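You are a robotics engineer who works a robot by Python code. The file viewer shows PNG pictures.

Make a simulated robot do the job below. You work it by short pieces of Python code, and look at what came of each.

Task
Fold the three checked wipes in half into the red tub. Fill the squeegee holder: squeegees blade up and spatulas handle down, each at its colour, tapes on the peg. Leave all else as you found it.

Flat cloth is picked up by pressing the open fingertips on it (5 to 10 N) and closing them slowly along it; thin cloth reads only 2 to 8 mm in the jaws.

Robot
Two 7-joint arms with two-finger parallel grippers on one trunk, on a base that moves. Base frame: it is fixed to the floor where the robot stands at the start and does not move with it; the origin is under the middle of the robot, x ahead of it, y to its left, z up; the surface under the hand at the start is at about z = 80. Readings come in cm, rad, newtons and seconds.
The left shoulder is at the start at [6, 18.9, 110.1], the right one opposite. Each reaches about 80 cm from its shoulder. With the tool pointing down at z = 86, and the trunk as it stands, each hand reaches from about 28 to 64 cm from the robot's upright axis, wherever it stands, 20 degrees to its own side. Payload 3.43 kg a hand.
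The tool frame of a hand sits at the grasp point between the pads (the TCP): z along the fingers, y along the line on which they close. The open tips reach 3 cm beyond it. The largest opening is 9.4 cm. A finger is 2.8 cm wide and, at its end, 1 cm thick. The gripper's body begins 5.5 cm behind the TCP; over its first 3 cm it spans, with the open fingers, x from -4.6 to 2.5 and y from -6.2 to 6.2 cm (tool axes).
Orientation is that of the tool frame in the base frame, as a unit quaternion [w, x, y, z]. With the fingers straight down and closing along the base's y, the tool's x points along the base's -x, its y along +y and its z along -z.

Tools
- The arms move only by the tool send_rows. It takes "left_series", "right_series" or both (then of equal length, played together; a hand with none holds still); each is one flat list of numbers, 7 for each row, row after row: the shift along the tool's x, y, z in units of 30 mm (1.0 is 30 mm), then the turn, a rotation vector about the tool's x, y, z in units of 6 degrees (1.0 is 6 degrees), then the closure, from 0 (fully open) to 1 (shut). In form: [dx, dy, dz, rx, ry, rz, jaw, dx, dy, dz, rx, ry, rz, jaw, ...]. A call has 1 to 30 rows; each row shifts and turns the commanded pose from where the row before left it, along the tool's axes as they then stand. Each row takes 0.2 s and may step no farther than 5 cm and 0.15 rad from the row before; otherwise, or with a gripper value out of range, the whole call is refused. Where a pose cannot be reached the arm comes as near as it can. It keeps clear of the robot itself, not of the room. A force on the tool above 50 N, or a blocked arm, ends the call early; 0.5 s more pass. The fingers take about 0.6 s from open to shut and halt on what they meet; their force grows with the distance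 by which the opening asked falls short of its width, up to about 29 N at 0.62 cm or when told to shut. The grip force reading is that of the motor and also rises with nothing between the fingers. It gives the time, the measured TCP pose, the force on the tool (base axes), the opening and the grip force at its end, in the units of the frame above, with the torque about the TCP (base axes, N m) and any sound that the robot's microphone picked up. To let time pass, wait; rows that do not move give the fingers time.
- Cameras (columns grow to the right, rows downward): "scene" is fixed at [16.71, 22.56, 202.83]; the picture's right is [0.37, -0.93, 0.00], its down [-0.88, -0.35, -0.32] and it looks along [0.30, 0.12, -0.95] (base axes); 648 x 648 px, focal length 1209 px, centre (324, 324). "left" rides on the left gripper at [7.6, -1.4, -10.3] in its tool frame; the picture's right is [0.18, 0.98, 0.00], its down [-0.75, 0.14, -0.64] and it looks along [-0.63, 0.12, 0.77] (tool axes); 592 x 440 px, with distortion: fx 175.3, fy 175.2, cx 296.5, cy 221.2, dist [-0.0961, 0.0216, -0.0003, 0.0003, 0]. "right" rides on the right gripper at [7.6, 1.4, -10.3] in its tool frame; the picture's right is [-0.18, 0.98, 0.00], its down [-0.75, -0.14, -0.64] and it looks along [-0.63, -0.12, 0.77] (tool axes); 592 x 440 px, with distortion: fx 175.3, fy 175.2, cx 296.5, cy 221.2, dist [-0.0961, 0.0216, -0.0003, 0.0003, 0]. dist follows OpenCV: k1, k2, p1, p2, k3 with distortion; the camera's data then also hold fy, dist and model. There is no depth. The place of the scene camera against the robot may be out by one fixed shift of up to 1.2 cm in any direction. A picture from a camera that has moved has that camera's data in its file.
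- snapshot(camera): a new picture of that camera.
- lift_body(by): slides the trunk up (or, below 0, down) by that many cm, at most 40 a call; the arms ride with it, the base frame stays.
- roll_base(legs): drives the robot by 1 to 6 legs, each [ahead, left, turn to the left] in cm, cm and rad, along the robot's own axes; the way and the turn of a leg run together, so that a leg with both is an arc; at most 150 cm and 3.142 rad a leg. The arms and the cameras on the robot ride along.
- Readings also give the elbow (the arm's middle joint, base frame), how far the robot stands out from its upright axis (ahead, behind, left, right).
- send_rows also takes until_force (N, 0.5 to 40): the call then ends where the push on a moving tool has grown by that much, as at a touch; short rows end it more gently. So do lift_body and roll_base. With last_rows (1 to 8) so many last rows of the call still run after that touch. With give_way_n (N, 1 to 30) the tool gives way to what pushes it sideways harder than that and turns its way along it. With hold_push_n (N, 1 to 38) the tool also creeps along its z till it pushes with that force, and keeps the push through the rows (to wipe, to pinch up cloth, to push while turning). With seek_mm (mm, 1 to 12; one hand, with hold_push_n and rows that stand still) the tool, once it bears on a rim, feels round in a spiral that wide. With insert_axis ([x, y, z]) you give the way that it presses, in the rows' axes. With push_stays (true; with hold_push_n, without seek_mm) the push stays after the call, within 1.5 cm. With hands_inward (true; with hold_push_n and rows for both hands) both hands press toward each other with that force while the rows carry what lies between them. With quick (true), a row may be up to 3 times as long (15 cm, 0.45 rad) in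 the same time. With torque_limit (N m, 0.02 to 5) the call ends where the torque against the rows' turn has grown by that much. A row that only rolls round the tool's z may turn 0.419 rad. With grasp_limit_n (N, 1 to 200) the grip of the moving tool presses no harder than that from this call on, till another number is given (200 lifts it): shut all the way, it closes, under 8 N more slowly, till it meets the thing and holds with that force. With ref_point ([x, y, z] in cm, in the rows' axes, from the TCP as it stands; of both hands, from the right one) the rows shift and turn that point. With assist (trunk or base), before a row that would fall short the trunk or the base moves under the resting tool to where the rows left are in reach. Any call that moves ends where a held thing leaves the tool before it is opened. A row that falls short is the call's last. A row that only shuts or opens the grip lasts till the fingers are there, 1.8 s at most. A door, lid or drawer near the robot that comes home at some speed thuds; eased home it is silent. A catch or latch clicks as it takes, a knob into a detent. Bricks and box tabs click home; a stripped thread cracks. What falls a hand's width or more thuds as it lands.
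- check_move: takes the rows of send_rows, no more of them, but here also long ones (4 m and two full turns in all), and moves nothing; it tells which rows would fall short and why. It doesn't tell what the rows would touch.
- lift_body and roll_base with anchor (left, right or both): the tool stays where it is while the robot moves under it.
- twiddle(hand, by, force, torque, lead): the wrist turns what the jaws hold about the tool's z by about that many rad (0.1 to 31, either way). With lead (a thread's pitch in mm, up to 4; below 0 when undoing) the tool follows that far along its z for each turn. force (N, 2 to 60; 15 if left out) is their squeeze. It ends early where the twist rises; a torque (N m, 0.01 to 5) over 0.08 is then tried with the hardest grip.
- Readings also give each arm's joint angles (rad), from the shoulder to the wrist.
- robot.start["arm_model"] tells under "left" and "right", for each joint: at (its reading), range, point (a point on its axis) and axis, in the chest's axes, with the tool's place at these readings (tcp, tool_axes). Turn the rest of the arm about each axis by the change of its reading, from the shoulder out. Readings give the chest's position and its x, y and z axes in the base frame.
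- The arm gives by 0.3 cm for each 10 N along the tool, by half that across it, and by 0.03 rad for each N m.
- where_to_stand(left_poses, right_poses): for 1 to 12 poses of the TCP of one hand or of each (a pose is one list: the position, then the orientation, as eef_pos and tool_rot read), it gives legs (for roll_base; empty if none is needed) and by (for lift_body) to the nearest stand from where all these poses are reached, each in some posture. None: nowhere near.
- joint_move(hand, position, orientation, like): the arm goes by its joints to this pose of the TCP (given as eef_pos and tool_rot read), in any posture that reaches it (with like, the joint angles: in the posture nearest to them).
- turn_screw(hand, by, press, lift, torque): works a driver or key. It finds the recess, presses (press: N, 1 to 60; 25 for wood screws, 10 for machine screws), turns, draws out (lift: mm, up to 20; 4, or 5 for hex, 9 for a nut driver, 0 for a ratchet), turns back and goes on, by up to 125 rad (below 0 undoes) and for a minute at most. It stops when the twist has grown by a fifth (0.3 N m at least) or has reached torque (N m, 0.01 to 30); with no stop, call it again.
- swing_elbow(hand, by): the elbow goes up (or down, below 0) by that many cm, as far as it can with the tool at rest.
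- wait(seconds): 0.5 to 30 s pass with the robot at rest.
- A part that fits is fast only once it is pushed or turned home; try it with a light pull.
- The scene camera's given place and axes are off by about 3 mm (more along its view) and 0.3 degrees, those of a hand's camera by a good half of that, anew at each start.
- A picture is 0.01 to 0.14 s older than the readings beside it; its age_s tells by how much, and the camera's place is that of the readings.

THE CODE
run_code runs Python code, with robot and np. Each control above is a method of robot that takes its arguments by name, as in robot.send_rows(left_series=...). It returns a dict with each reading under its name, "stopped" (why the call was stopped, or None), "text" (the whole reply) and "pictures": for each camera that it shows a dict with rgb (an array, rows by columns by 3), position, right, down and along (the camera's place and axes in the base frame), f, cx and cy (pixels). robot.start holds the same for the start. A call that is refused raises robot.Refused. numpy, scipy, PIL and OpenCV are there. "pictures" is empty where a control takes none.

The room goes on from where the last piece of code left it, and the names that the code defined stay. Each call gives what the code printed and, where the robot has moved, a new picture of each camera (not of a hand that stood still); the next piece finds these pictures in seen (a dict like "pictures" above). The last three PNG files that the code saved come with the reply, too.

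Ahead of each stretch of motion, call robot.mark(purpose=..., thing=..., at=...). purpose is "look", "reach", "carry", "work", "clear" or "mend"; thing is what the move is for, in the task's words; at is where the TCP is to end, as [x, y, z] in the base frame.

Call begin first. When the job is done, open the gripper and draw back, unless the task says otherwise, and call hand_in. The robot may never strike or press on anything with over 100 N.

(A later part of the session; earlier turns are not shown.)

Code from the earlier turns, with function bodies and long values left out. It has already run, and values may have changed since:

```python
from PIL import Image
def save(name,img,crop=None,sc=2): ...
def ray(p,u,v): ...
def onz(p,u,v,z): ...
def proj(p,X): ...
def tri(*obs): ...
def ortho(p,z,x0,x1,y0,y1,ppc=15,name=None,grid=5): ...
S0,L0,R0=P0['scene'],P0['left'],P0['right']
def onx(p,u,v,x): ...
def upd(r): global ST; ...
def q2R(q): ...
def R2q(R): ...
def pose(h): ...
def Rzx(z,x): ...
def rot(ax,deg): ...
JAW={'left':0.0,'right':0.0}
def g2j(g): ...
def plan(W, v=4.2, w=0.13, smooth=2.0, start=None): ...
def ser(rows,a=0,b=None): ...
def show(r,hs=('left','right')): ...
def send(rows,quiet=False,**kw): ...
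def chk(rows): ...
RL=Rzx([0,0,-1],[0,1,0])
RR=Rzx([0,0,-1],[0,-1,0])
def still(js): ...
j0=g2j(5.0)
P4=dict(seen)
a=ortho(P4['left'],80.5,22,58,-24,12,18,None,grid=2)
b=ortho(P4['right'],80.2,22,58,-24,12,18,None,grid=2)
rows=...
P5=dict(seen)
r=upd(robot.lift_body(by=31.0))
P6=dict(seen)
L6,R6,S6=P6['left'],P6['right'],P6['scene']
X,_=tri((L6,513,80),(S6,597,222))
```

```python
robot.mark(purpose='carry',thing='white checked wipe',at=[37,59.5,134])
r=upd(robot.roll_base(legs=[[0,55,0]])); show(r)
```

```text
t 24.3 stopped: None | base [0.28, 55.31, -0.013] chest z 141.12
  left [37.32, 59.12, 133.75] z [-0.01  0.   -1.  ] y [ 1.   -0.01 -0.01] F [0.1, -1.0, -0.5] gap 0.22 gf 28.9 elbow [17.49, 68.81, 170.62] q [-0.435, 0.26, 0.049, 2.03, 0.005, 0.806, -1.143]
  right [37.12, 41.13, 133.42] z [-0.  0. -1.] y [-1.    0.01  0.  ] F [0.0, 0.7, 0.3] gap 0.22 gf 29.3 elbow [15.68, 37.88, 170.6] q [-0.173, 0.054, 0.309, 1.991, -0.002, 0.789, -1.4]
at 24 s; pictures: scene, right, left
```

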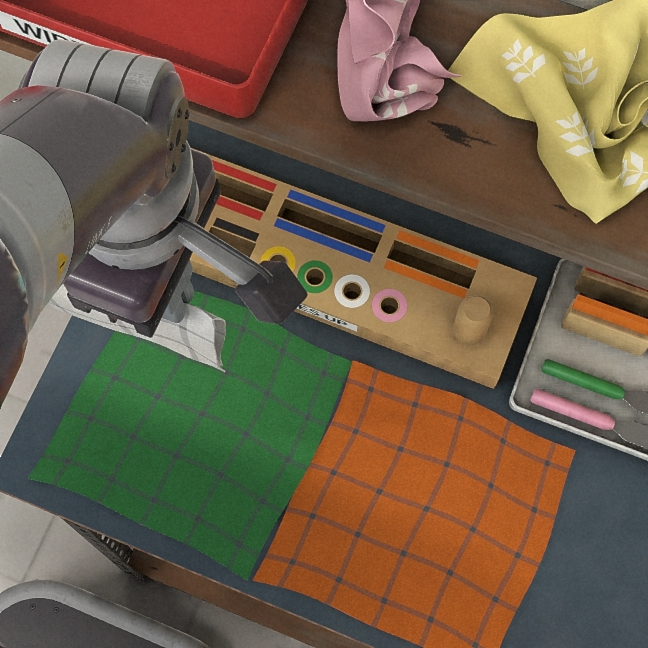

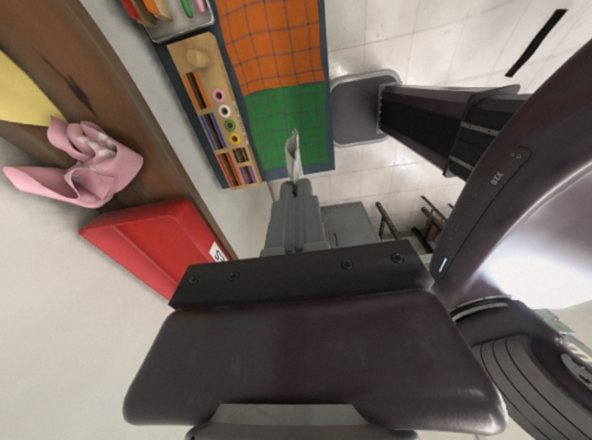

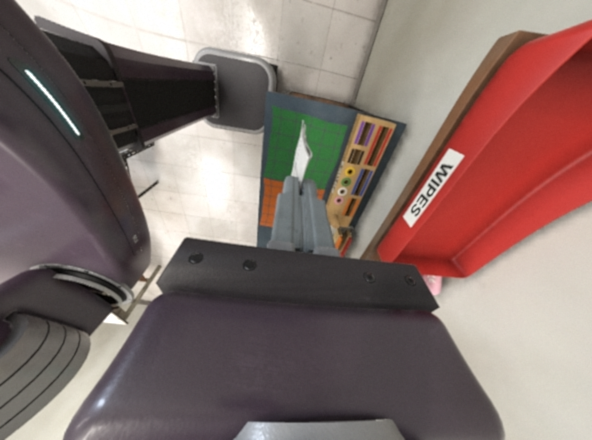

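```python
P7=dict(seen);L7,R7,S7=P7['left'],P7['right'],P7['scene']
save('a.png',L7['rgb'],(360,0,592,310),4.5)
save('b.png',R7['rgb'],(60,170,260,320),6)
a=ortho(L7,126,48,80,36,84,14,None,grid=2);b=ortho(R7,126,48,80,36,84,14,None,grid=2);c=ortho(S0,126,48,80,36,84,14,None,grid=2);d=ortho(L7,121.5,48,80,36,84,14,None,grid=2)
Image.fromarray(np.vstack([np.hstack([a,b]),np.hstack([c,d])])).save('c.png')
```

```text
at 24 s; pictures: a.png, b.png, c.png
```

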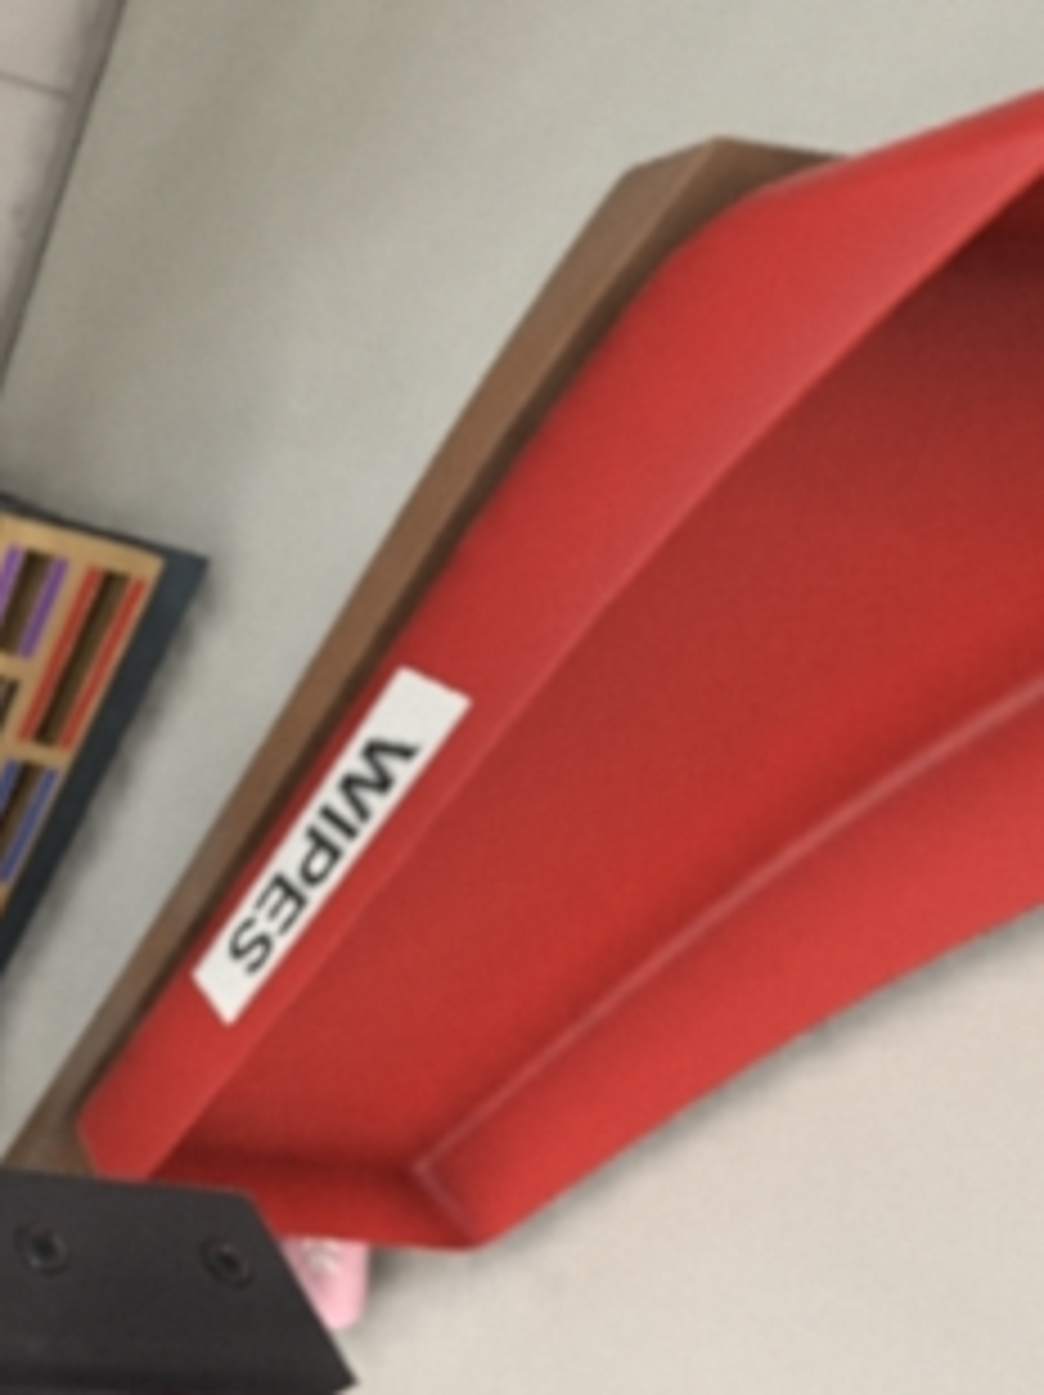

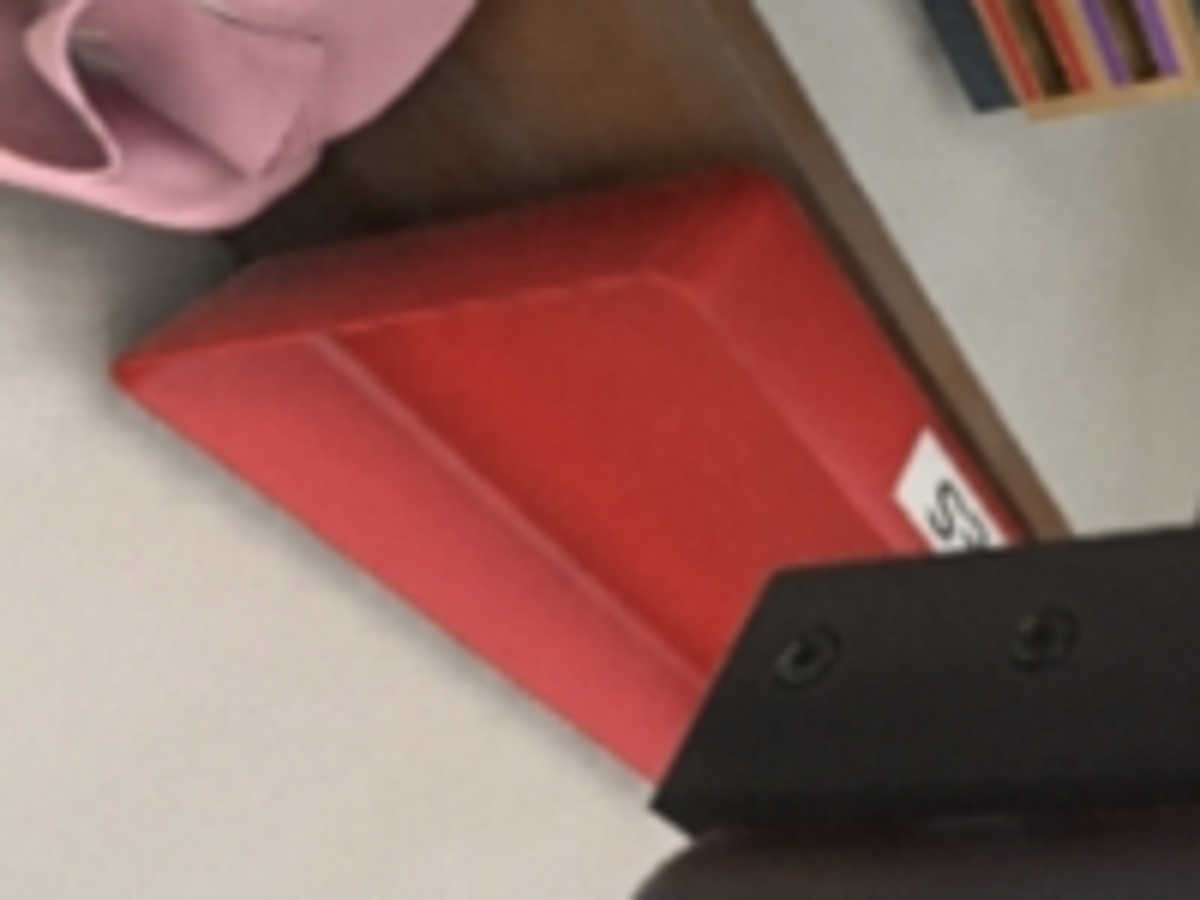

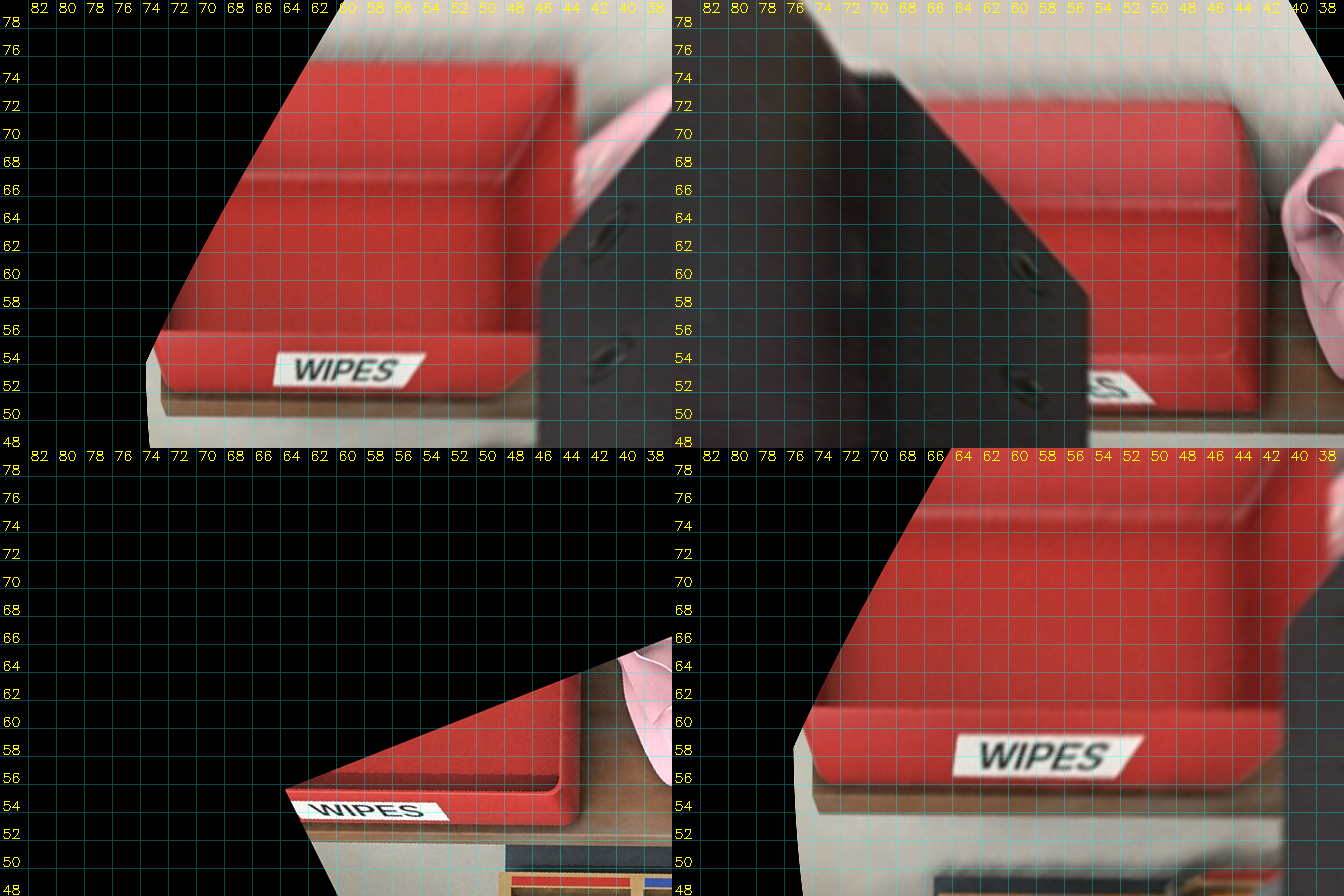

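```python
print(tri((L7,360+228/4.5,1024/4.5),(R7,60+893/6,170+495/6),(S0,513/4,230/4)))
print(tri((L7,360+192/4.5,975/4.5),(R7,60+927/6,170+428/6),(S0,532/4,305/4)))
def tipwp(h,x,y,z,th,gap,v=None):
    R=rot('y',-th)*(RL if h=='left' else RR)
    T=np.array([x+(0.6 if h=='left' else 0),y+(9 if h=='left' else -9),z+(0.3 if h=='left' else 0)])
    w=(T-3*R.apply([0,0,1]),R,gap)
    return w+((v,) if v else ())
def both(L): return {h:[tipwp(h,*a) for a in L] for h in('left','right')}
YT=58.8
A=both([(47,YT,139,20,0,3.5),(66,YT,138.5,38,0,3.0),(70.5,YT,134.5,36,0,1.6)])
rows=plan(A); chk(rows)
full=both([(47,YT,139,20,0,5),(66,YT,138.5,38,0,5),(70.5,YT,134.5,36,0,5),(70.0,YT,132,32,0,5),(64.5,YT,126.5,20,0,5),(59.7,YT,122.5,10,0,5)])
chk(plan(full,w=0.145))
```

```text
(array([ 55.07,  53.15, 125.12]), [0.46, 0.52, 0.06])
(array([ 55.01,  53.15, 122.53]), [0.49, 0.56, 0.08])
rows 17 every row is in reach
rows 14 every row is in reach
at 24 s; pictures: scene
```

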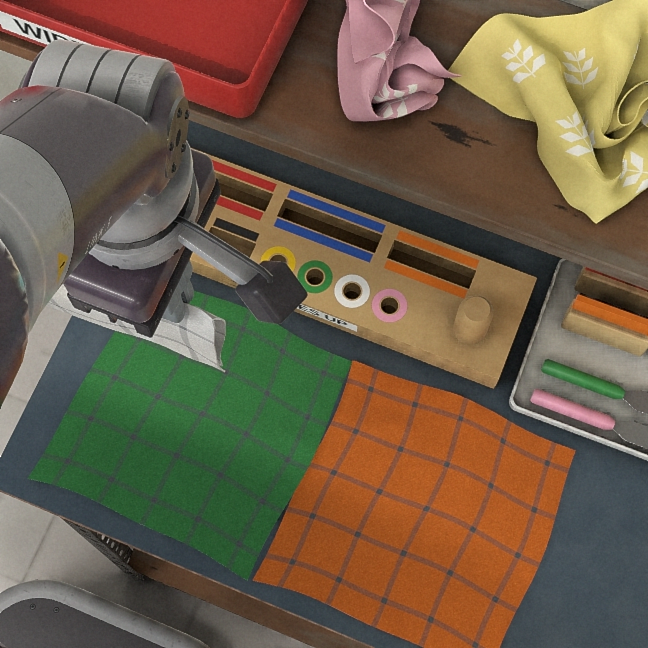

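```python
robot.mark(purpose='carry',thing='white checked wipe',at=[59.8,67.8,125.7])
A=both([(47,YT,139.5,18,0,3.5),(65,YT,139,34,0,3.0),(69.5,YT,134.8,33,0,1.5)])
r=send(plan(A,smooth=3))
```

```text
t 29.1 stopped: None | base [0.28, 55.33, -0.013] chest z 141.12
  left [68.34, 67.98, 137.73] z [ 0.55  0.   -0.84] y [0.84 0.   0.55] F [0.0, -0.7, -0.3] gap 0.22 gf 28.5 elbow [30.6, 71.09, 162.1] q [-0.112, 0.782, -0.063, 1.239, -0.122, 0.609, -1.367]
  right [67.73, 50.01, 137.34] z [ 0.55 -0.   -0.84] y [-0.84 -0.   -0.55] F [0.3, 0.0, 1.2] gap 0.22 gf 29.3 elbow [30.4, 43.0, 160.39] q [-0.278, 0.763, 0.091, 1.056, -0.232, 0.682, -1.166]
  > left joints allow a turn about the tool's z of: [1.571, -4.363]
  > right joints allow a turn about the tool's z of: [4.189, -1.745]
at 29 s; pictures: scene, right, left
```

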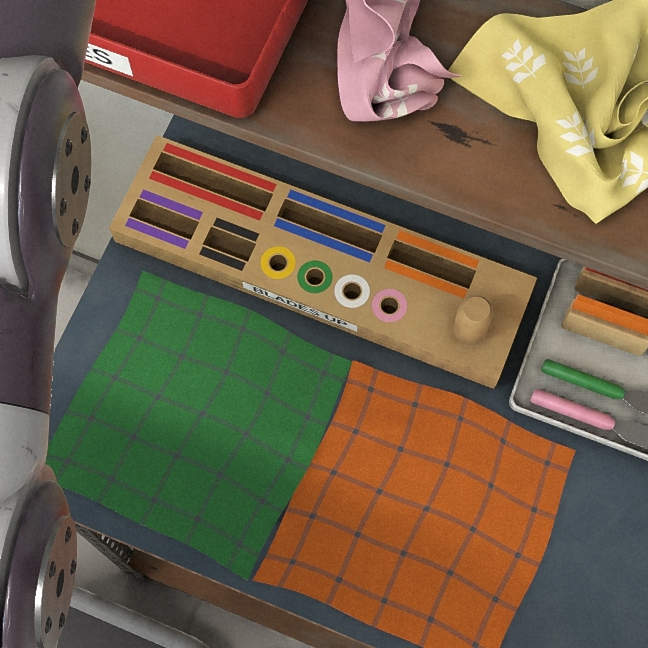

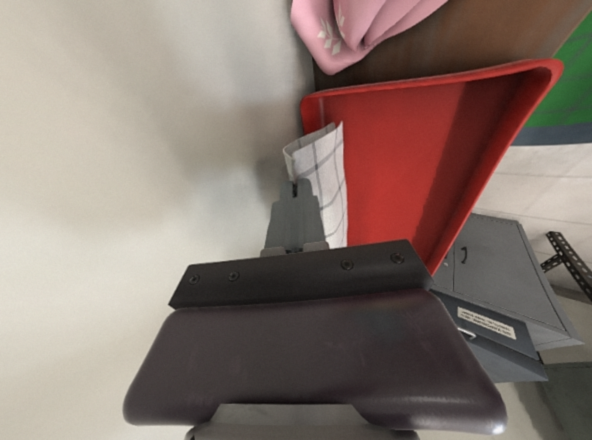

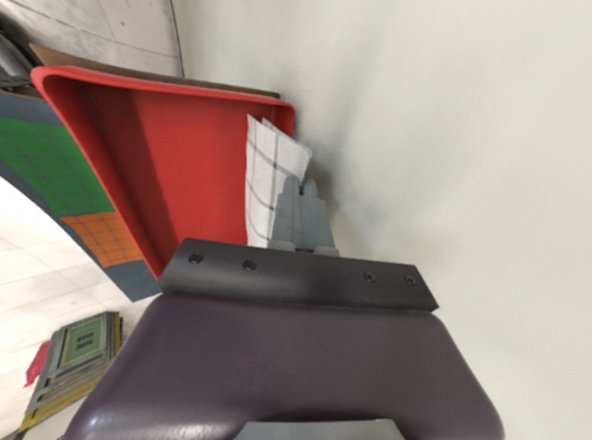

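```python
P8=dict(seen);L8,R8=P8['left'],P8['right']
a=ortho(L8,123.5,50,78,40,80,16,None,grid=2);b=ortho(R8,123.5,50,78,40,80,16,None,grid=2);c=ortho(L8,126.2,50,78,40,80,16,None,grid=2);d=ortho(R8,126.2,50,78,40,80,16,None,grid=2)
Image.fromarray(np.vstack([np.hstack([a,b]),np.hstack([c,d])])).save('c.png')
a=L8['rgb'][70:260,200:340];b=R8['rgb'][70:260,260:400]
save('a.png',np.hstack([a,b]),None,5)
```

```text
at 29 s; pictures: c.png, a.png
```

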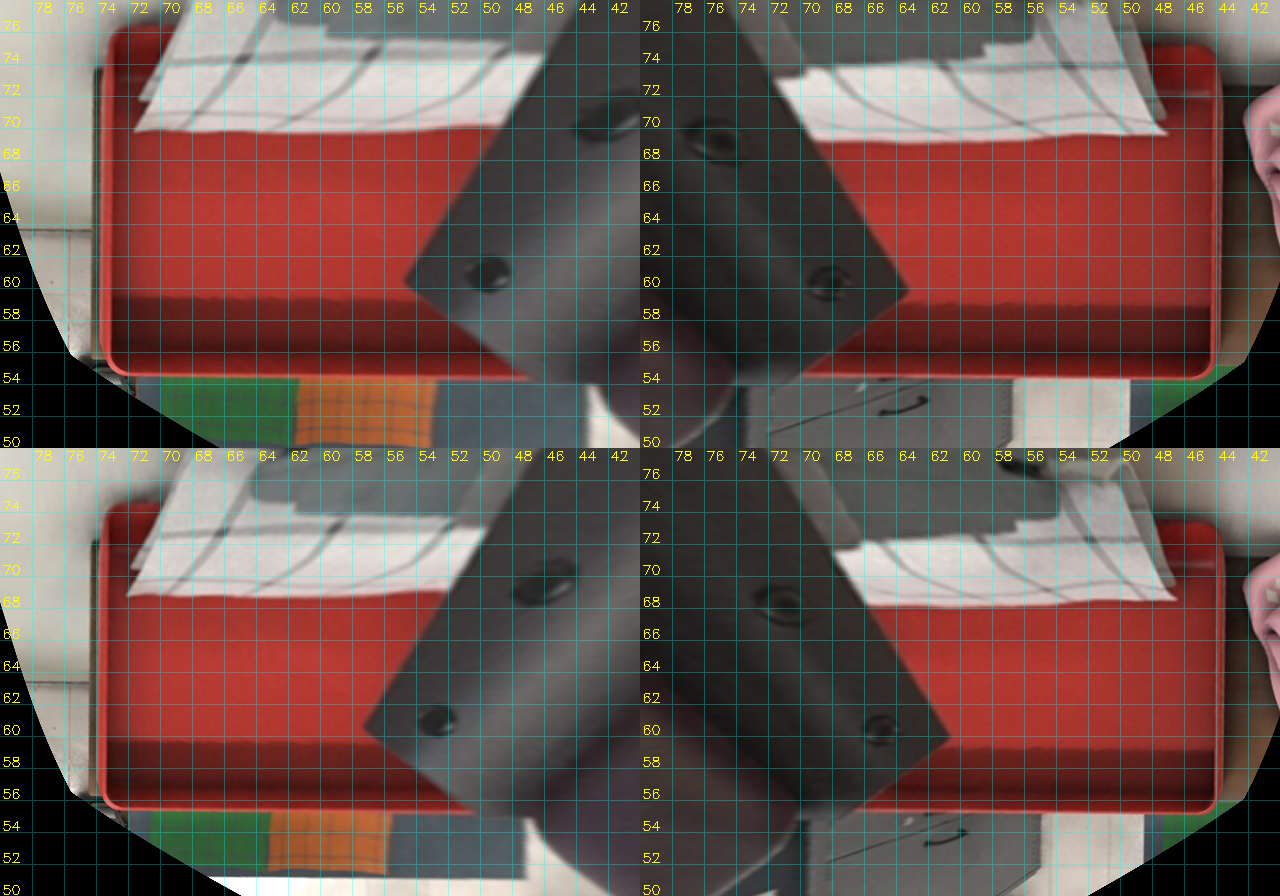

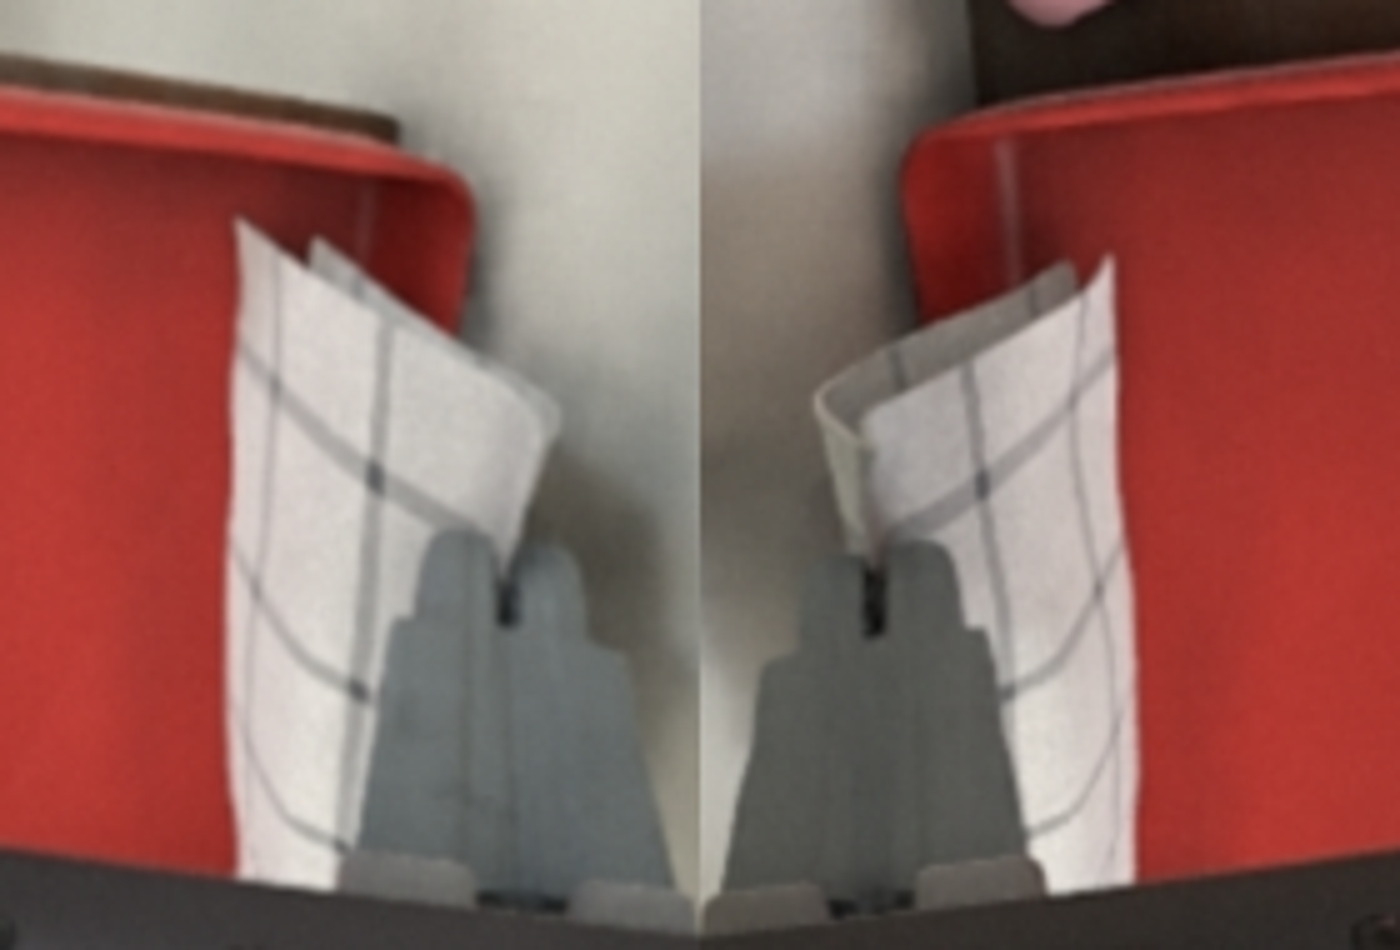

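```python
A=both([(70.5,YT,132.7,32,0,1.2),(66.3,YT,130.2,24,0,1.3),(63,YT,126.5,16,0,1.5),(59.9,YT,122.8,10,0,1.3)])
r=send(plan(A,smooth=1.5))
```

```text
t 33.3 stopped: None | base [0.27, 55.33, -0.013] chest z 141.12
  left [60.02, 67.79, 126.06] z [ 0.17 -0.   -0.99] y [ 0.99 -0.    0.17] F [0.5, -0.4, -0.2] gap 0.22 gf 29.1 elbow [32.41, 70.79, 159.39] q [-0.113, 0.836, 0.03, 1.328, -0.024, 0.778, -1.431]
  right [59.45, 49.78, 125.73] z [ 0.17 -0.   -0.99] y [-0.99 -0.   -0.17] F [0.2, 0.4, 0.8] gap 0.22 gf 28.4 elbow [31.9, 43.29, 157.9] q [-0.276, 0.815, 0.171, 1.159, -0.063, 0.833, -1.267]
  > left joints allow a turn about the tool's z of: [1.571, -4.363]
  > right joints allow a turn about the tool's z of: [4.189, -1.745]
at 33 s; pictures: scene, right, left
```

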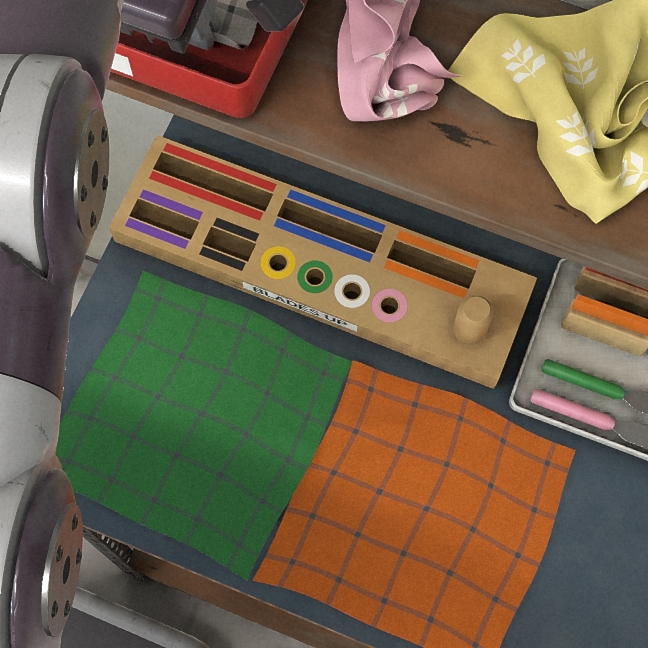

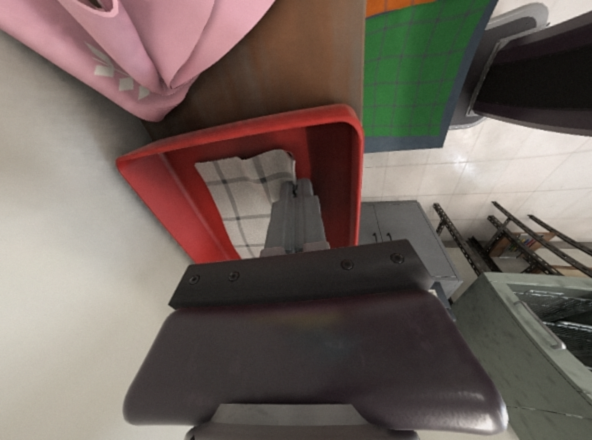

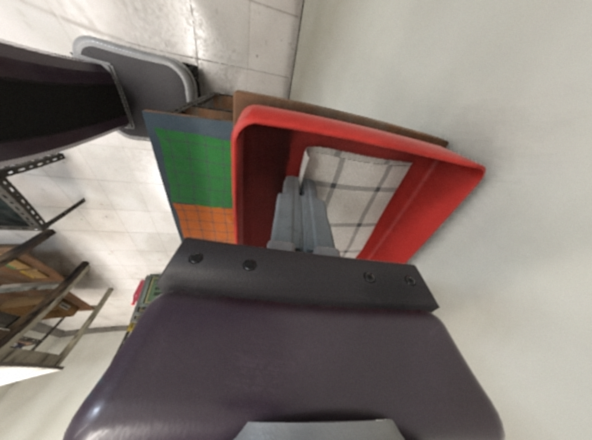

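```python
robot.mark(purpose='clear',thing='white checked wipe',at=[57,67.8,135])
def cat(*R): return {h:np.vstack([r[h] for r in R]) for h in R[0]}
def lay_release(z0,gap=2.2):
    j=g2j(gap); o={h:still([j]*3) for h in('left','right')}
    JAW['left']=JAW['right']=j
    up=plan(both([(59.3,YT,128.5,10,gap,2),(57,YT,132,10,3.5,3)]))
    return cat(o,up)
r=send(lay_release(122.8))
```

```text
t 36.6 stopped: None | base [0.27, 55.33, -0.013] chest z 141.13
  left [56.99, 67.81, 135.18] z [ 0.18 -0.   -0.98] y [ 0.98 -0.    0.18] F [0.3, 0.1, -0.3] gap 3.58 gf 0.0 elbow [27.7, 71.31, 164.92] q [-0.122, 0.627, -0.005, 1.429, -0.028, 0.911, -1.424]
  right [56.38, 49.76, 134.98] z [ 0.18  0.   -0.98] y [-0.98  0.   -0.18] F [0.5, 0.3, 0.9] gap 3.33 gf 0.0 elbow [27.49, 42.51, 163.59] q [-0.291, 0.602, 0.14, 1.267, -0.059, 0.962, -1.26]
  > left joints allow a turn about the tool's z of: [1.571, -4.363]
  > right joints allow a turn about the tool's z of: [4.189, -1.745]
at 37 s; pictures: scene, right, left
```

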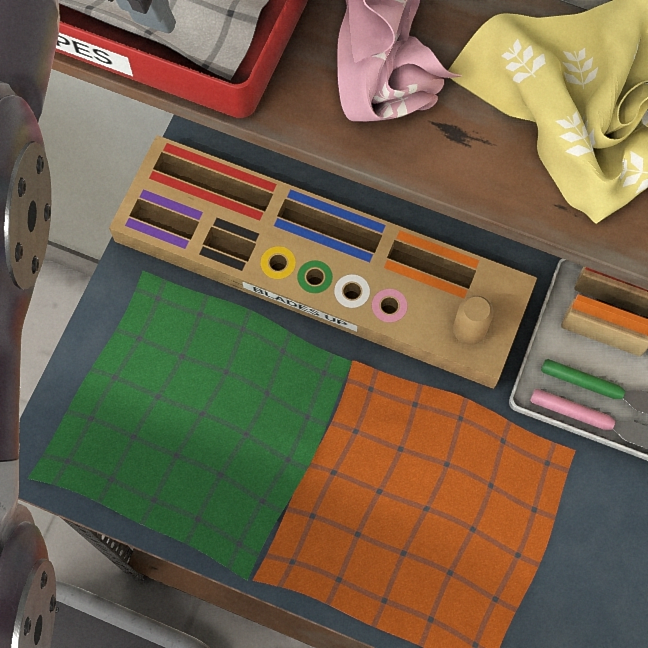

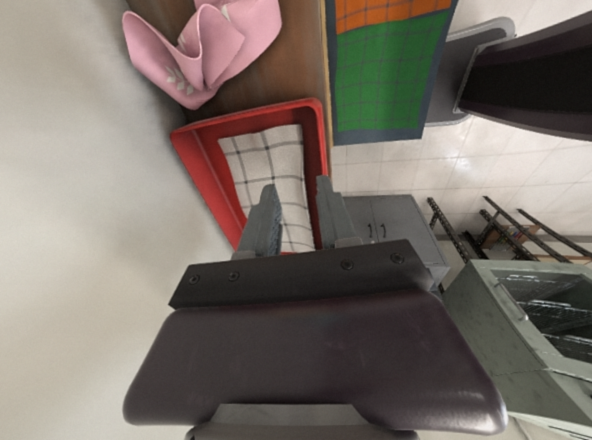

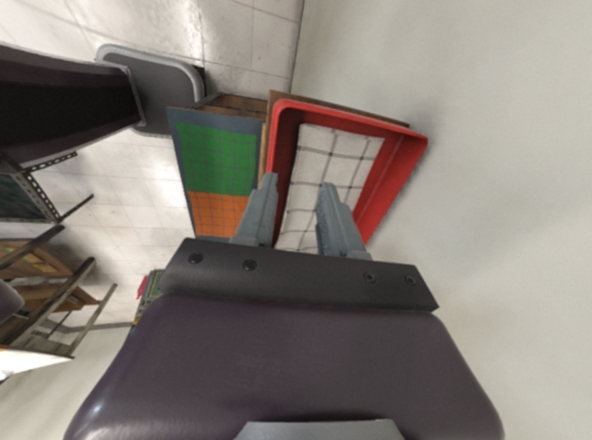

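```python
P9=dict(seen)
a=ortho(P9['left'],122,50,78,40,80,16,None,grid=2);b=ortho(P9['right'],122,50,78,40,80,16,None,grid=2)
Image.fromarray(np.hstack([a,b])).save('a.png')
ortho(P5['scene'],80.2,24,58,4,64,22,'b.png',grid=2)
```

```text
at 37 s; pictures: a.png, b.png
```

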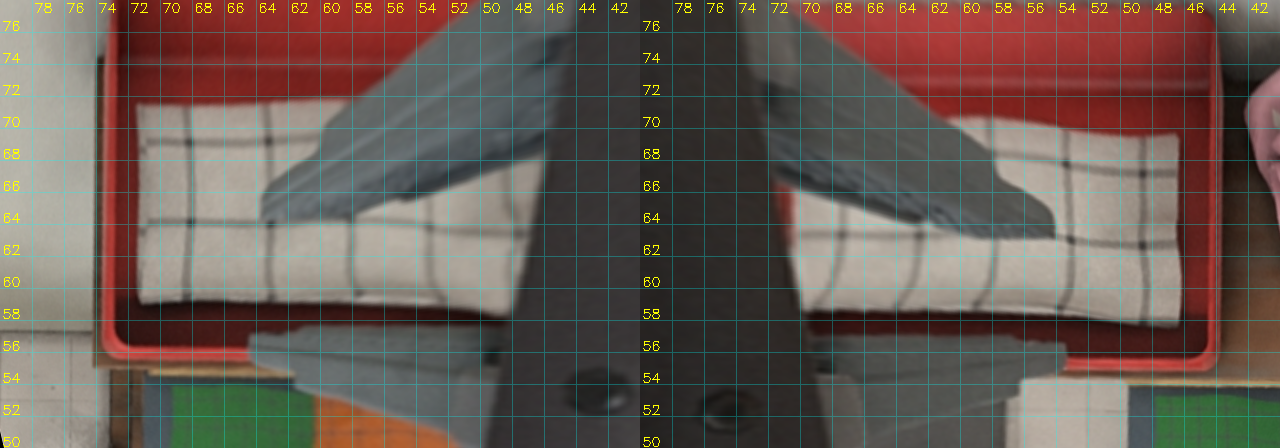

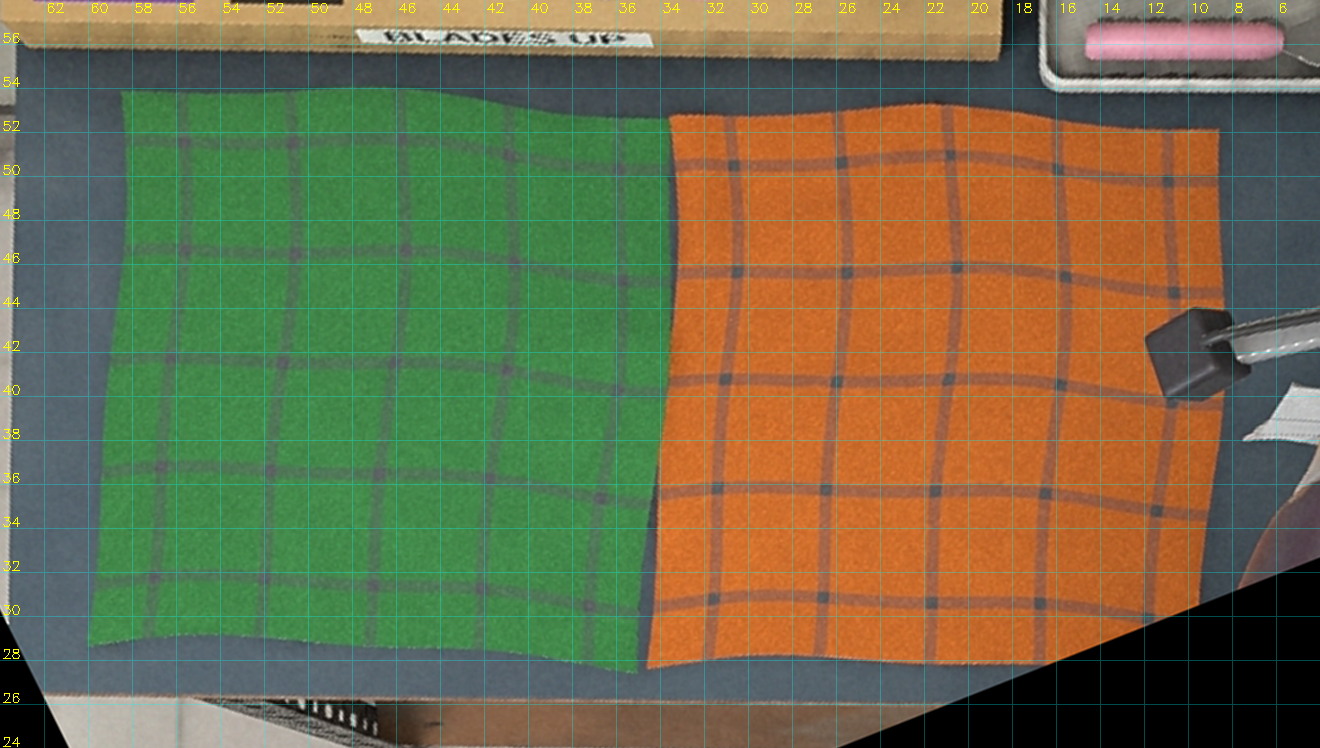

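```python
robot.mark(purpose='reach',thing='green checked wipe',at=[42,55.5,83.3])
W={'left':[([43.5,64,132],RL,5.0),([42,55.5,95],RL,5.0,4.6),([42,55.5,84.5],RL,5.0,3)],
   'right':[([42.5,46,131.7],RR,5.0),([40.3,37.5,94.7],RR,5.0,4.6),([40.3,37.5,84.2],RR,5.0,3)]}
rows=plan(W,smooth=2.5); c=chk(rows)
if 'every row is in reach' in c['text']: r=send(rows)
```

```text
rows 18 every row is in reach
t 41.3 stopped: None | base [0.27, 55.33, -0.013] chest z 141.08
  left [42.08, 55.58, 84.46] z [ 0.  0. -1.] y [ 1. -0.  0.] F [0.2, -0.2, 0.2] gap 4.98 gf 0.1 elbow [32.72, 60.4, 130.29] q [-0.471, 1.717, 0.187, 0.977, -0.014, 0.257, -1.075]
  right [40.38, 37.61, 84.19] z [ 0.    0.01 -1.  ] y [-1.  0.  0.] F [0.1, 0.0, 0.5] gap 5.04 gf 0.1 elbow [34.42, 37.3, 131.5] q [-0.047, 1.522, 0.534, 1.0, 0.063, 0.086, -1.595]
  > left joints allow a turn about the tool's z of: [1.92, -4.014]
  > right joints allow a turn about the tool's z of: [6.283, -1.396]
at 41 s; pictures: scene, right, left
```

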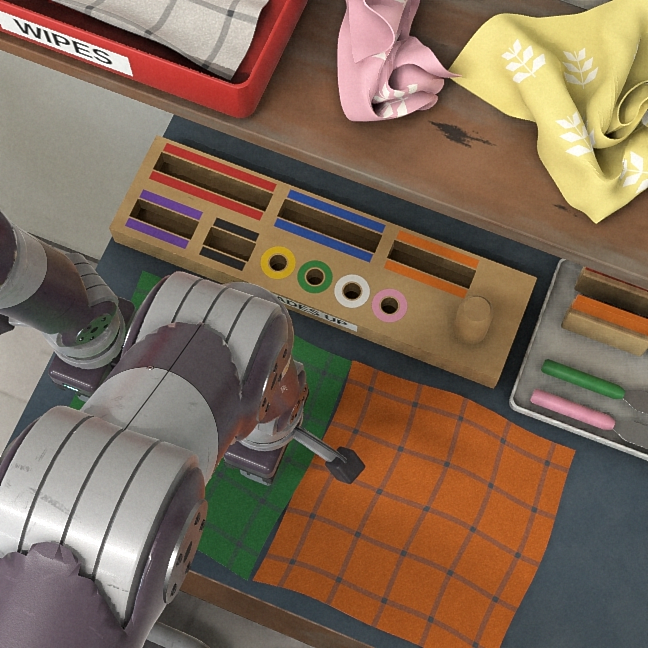

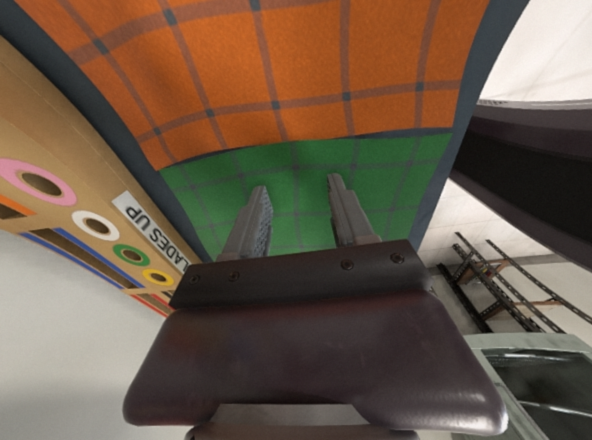

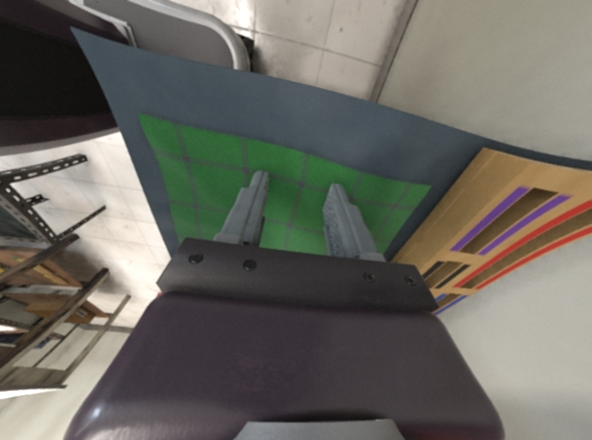

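```python
P10=dict(seen)
a=ortho(P10['left'],80.5,24,58,30,64,19,None,grid=2); b=ortho(P10['right'],80.2,24,58,30,64,19,None,grid=2)
Image.fromarray(np.hstack([a,b])).save('a.png')
```

```text
at 41 s; pictures: a.png
```

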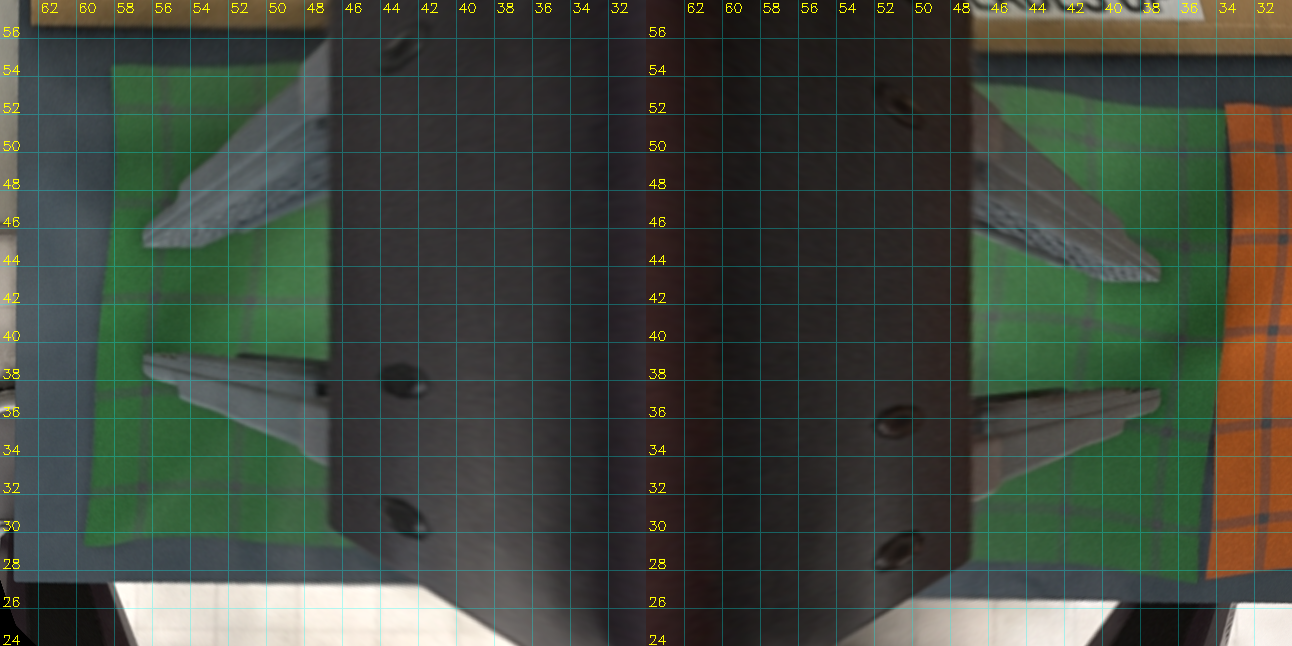

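```python
def pinch(name,pl,pr):
    robot.mark(purpose='work',thing=name,at=[pl[0],pl[1],83.3])
    rows=plan({'left':[([pl[0],pl[1],83.6],RL,5.0)],'right':[([pr[0],pr[1],83.3],RR,5.0)]},smooth=1)
    rows=cat(rows,{'left':still([j0]*6),'right':still([j0]*6)})
    r=send(rows,hold_push_n=7)
    if min(r['left_contact_force'][2],r['right_contact_force'][2])<5:
        r=send({'left':still([j0]*5),'right':still([j0]*5)},hold_push_n=7)
    if min(r['left_contact_force'][2],r['right_contact_force'][2])<4.5: print('no press'); return False
    js=list(np.linspace(j0,1,11)[1:])+[1]
    r=send({'left':still(js),'right':still(js)},hold_push_n=7)
    return min(r['left_finger_gap'],r['right_finger_gap'])>0.12
ok=pinch('green checked wipe',(42.1,55.5),(40.1,37.5)); print(ok)
```

```text
t 43.1 stopped: None | base [0.27, 55.33, -0.013] chest z 141.1
  left [42.11, 55.47, 83.27] z [ 0.  0. -1.] y [ 1. -0.  0.] F [-0.8, 1.7, 8.1] gap 4.98 gf 0.0 elbow [32.21, 60.6, 128.81] q [-0.473, 1.78, 0.162, 0.911, -0.016, 0.284, -1.072]
  right [40.13, 37.58, 83.02] z [-0. -0. -1.] y [-1.  0.  0.] F [1.1, -2.0, 6.9] gap 5.02 gf 0.0 elbow [34.11, 37.4, 130.21] q [-0.049, 1.58, 0.504, 0.963, -0.021, 0.094, -1.508]
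  > left joints allow a turn about the tool's z of: [1.92, -4.014]
  > right joints allow a turn about the tool's z of: [4.538, -3.491]
t 47.5 stopped: None | base [0.27, 55.33, -0.013] chest z 141.1
  left [42.19, 55.44, 83.32] z [ 0. -0. -1.] y [1. 0. 0.] F [0.6, -1.1, 1.9] gap 0.22 gf 29.3 elbow [32.21, 60.6, 128.81] q [-0.469, 1.782, 0.162, 0.909, 0.002, 0.284, -1.089]
  right [40.08, 37.56, 83.01] z [-0.01 -0.   -1.  ] y [-1.   -0.01  0.01] F [-1.2, 1.2, 5.4] gap 0.22 gf 28.7 elbow [34.11, 37.4, 130.21] q [-0.051, 1.585, 0.492, 0.972, -0.035, 0.098, -1.503]
  > left joints allow a turn about the tool's z of: [1.92, -4.014]
  > right joints allow a turn about the tool's z of: [4.538, -3.316]
True
at 48 s; pictures: scene, right, left
```

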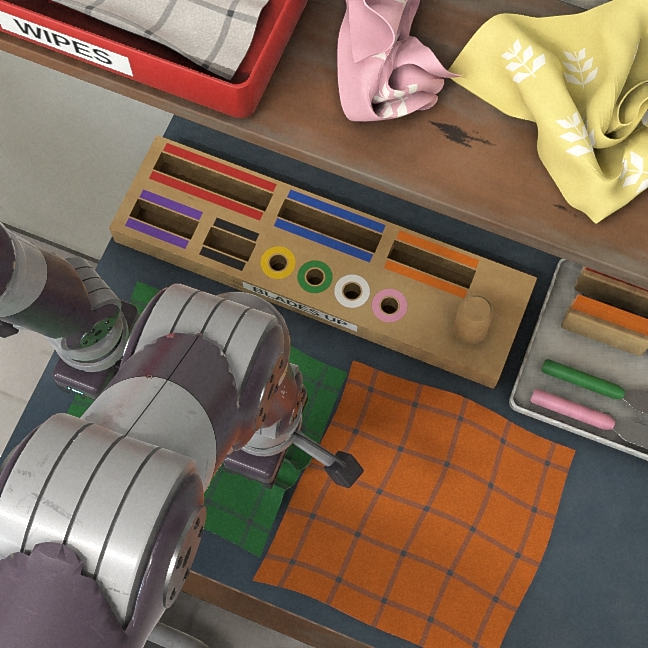

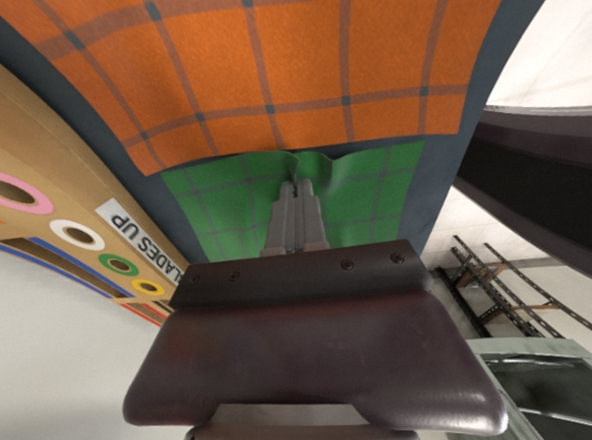

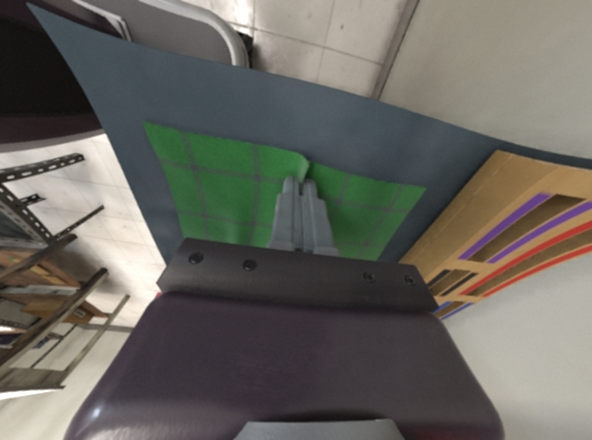

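```python
robot.mark(purpose='carry',thing='green checked wipe',at=[59.8,67.8,126.5])
A=both([(41,YT-1,128,4,0,4.6),(46,YT,139.5,18,0,4),(65,YT,139.3,34,0,3.2),(69.8,YT,135,33,0,1.6)])
A['left']=[([42.1,55.45,94],RL,0,2.5)]+A['left']; A['right']=[([40.4,37.55,93.7],RR,0,2.5)]+A['right']
rows=plan(A,smooth=2.5); c=chk(rows)
if 'every row is in reach' in c['text']: r=send(rows)
```

```text
rows 29 every row is in reach
t 54.3 stopped: None | base [0.28, 55.33, -0.013] chest z 141.07
  left [69.03, 67.8, 137.37] z [ 0.54 -0.   -0.84] y [ 0.84 -0.    0.54] F [0.1, -2.4, -0.5] gap 0.22 gf 28.5 elbow [31.21, 71.1, 161.11] q [-0.112, 0.791, -0.01, 1.152, -0.105, 0.644, -1.386]
  right [67.96, 49.76, 137.41] z [ 0.55 -0.   -0.83] y [-0.83  0.   -0.55] F [0.4, 1.9, 1.0] gap 0.22 gf 29.0 elbow [30.49, 42.9, 160.29] q [-0.272, 0.752, 0.12, 1.03, -0.234, 0.684, -1.166]
  > left joints allow a turn about the tool's z of: [1.571, -4.363]
  > right joints allow a turn about the tool's z of: [4.189, -1.745]
at 54 s; pictures: scene, right, left
```

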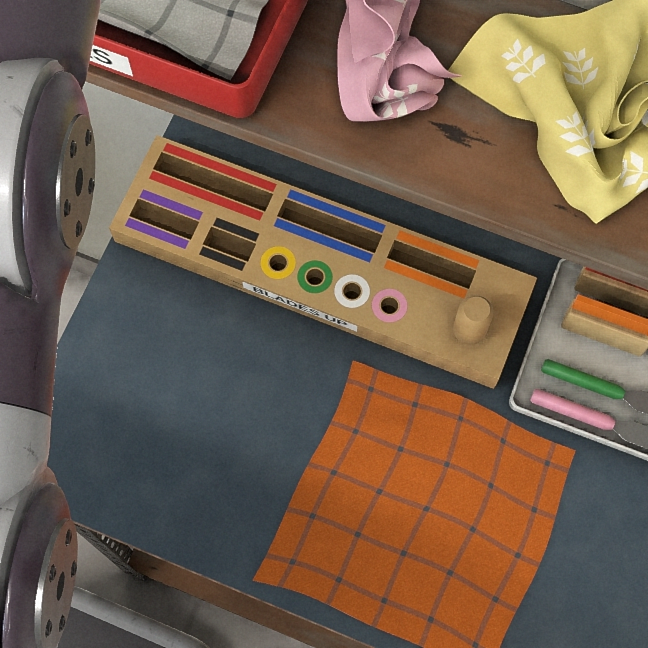

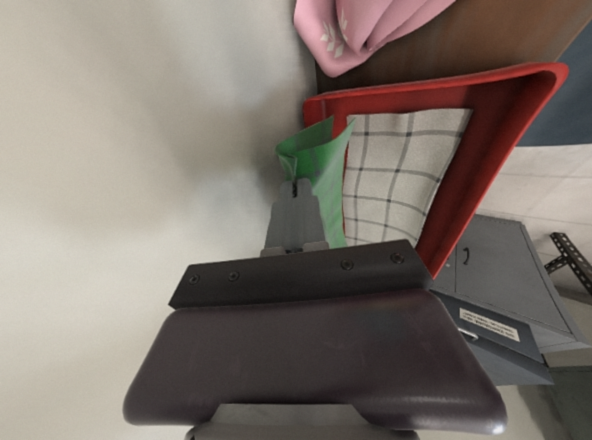

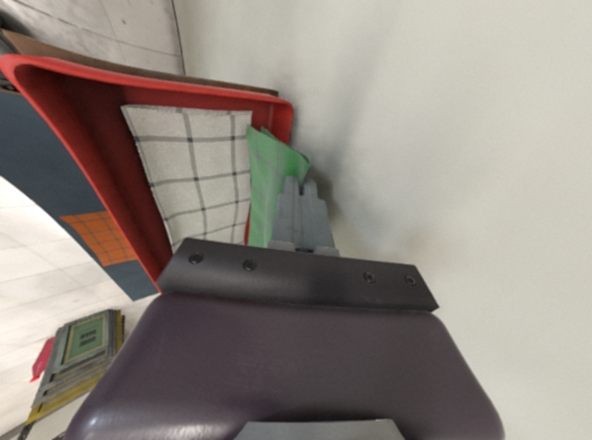

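```python
P11=dict(seen)
a=P11['left']['rgb'][70:260,200:340];b=P11['right']['rgb'][70:260,260:400]
save('a.png',np.hstack([a,b]),None,5)
a=ortho(P11['left'],122,50,78,40,80,16,None,grid=2);b=ortho(P11['right'],122,50,78,40,80,16,None,grid=2)
Image.fromarray(np.hstack([a,b])).save('b.png')
```

```text
at 54 s; pictures: a.png, b.png
```

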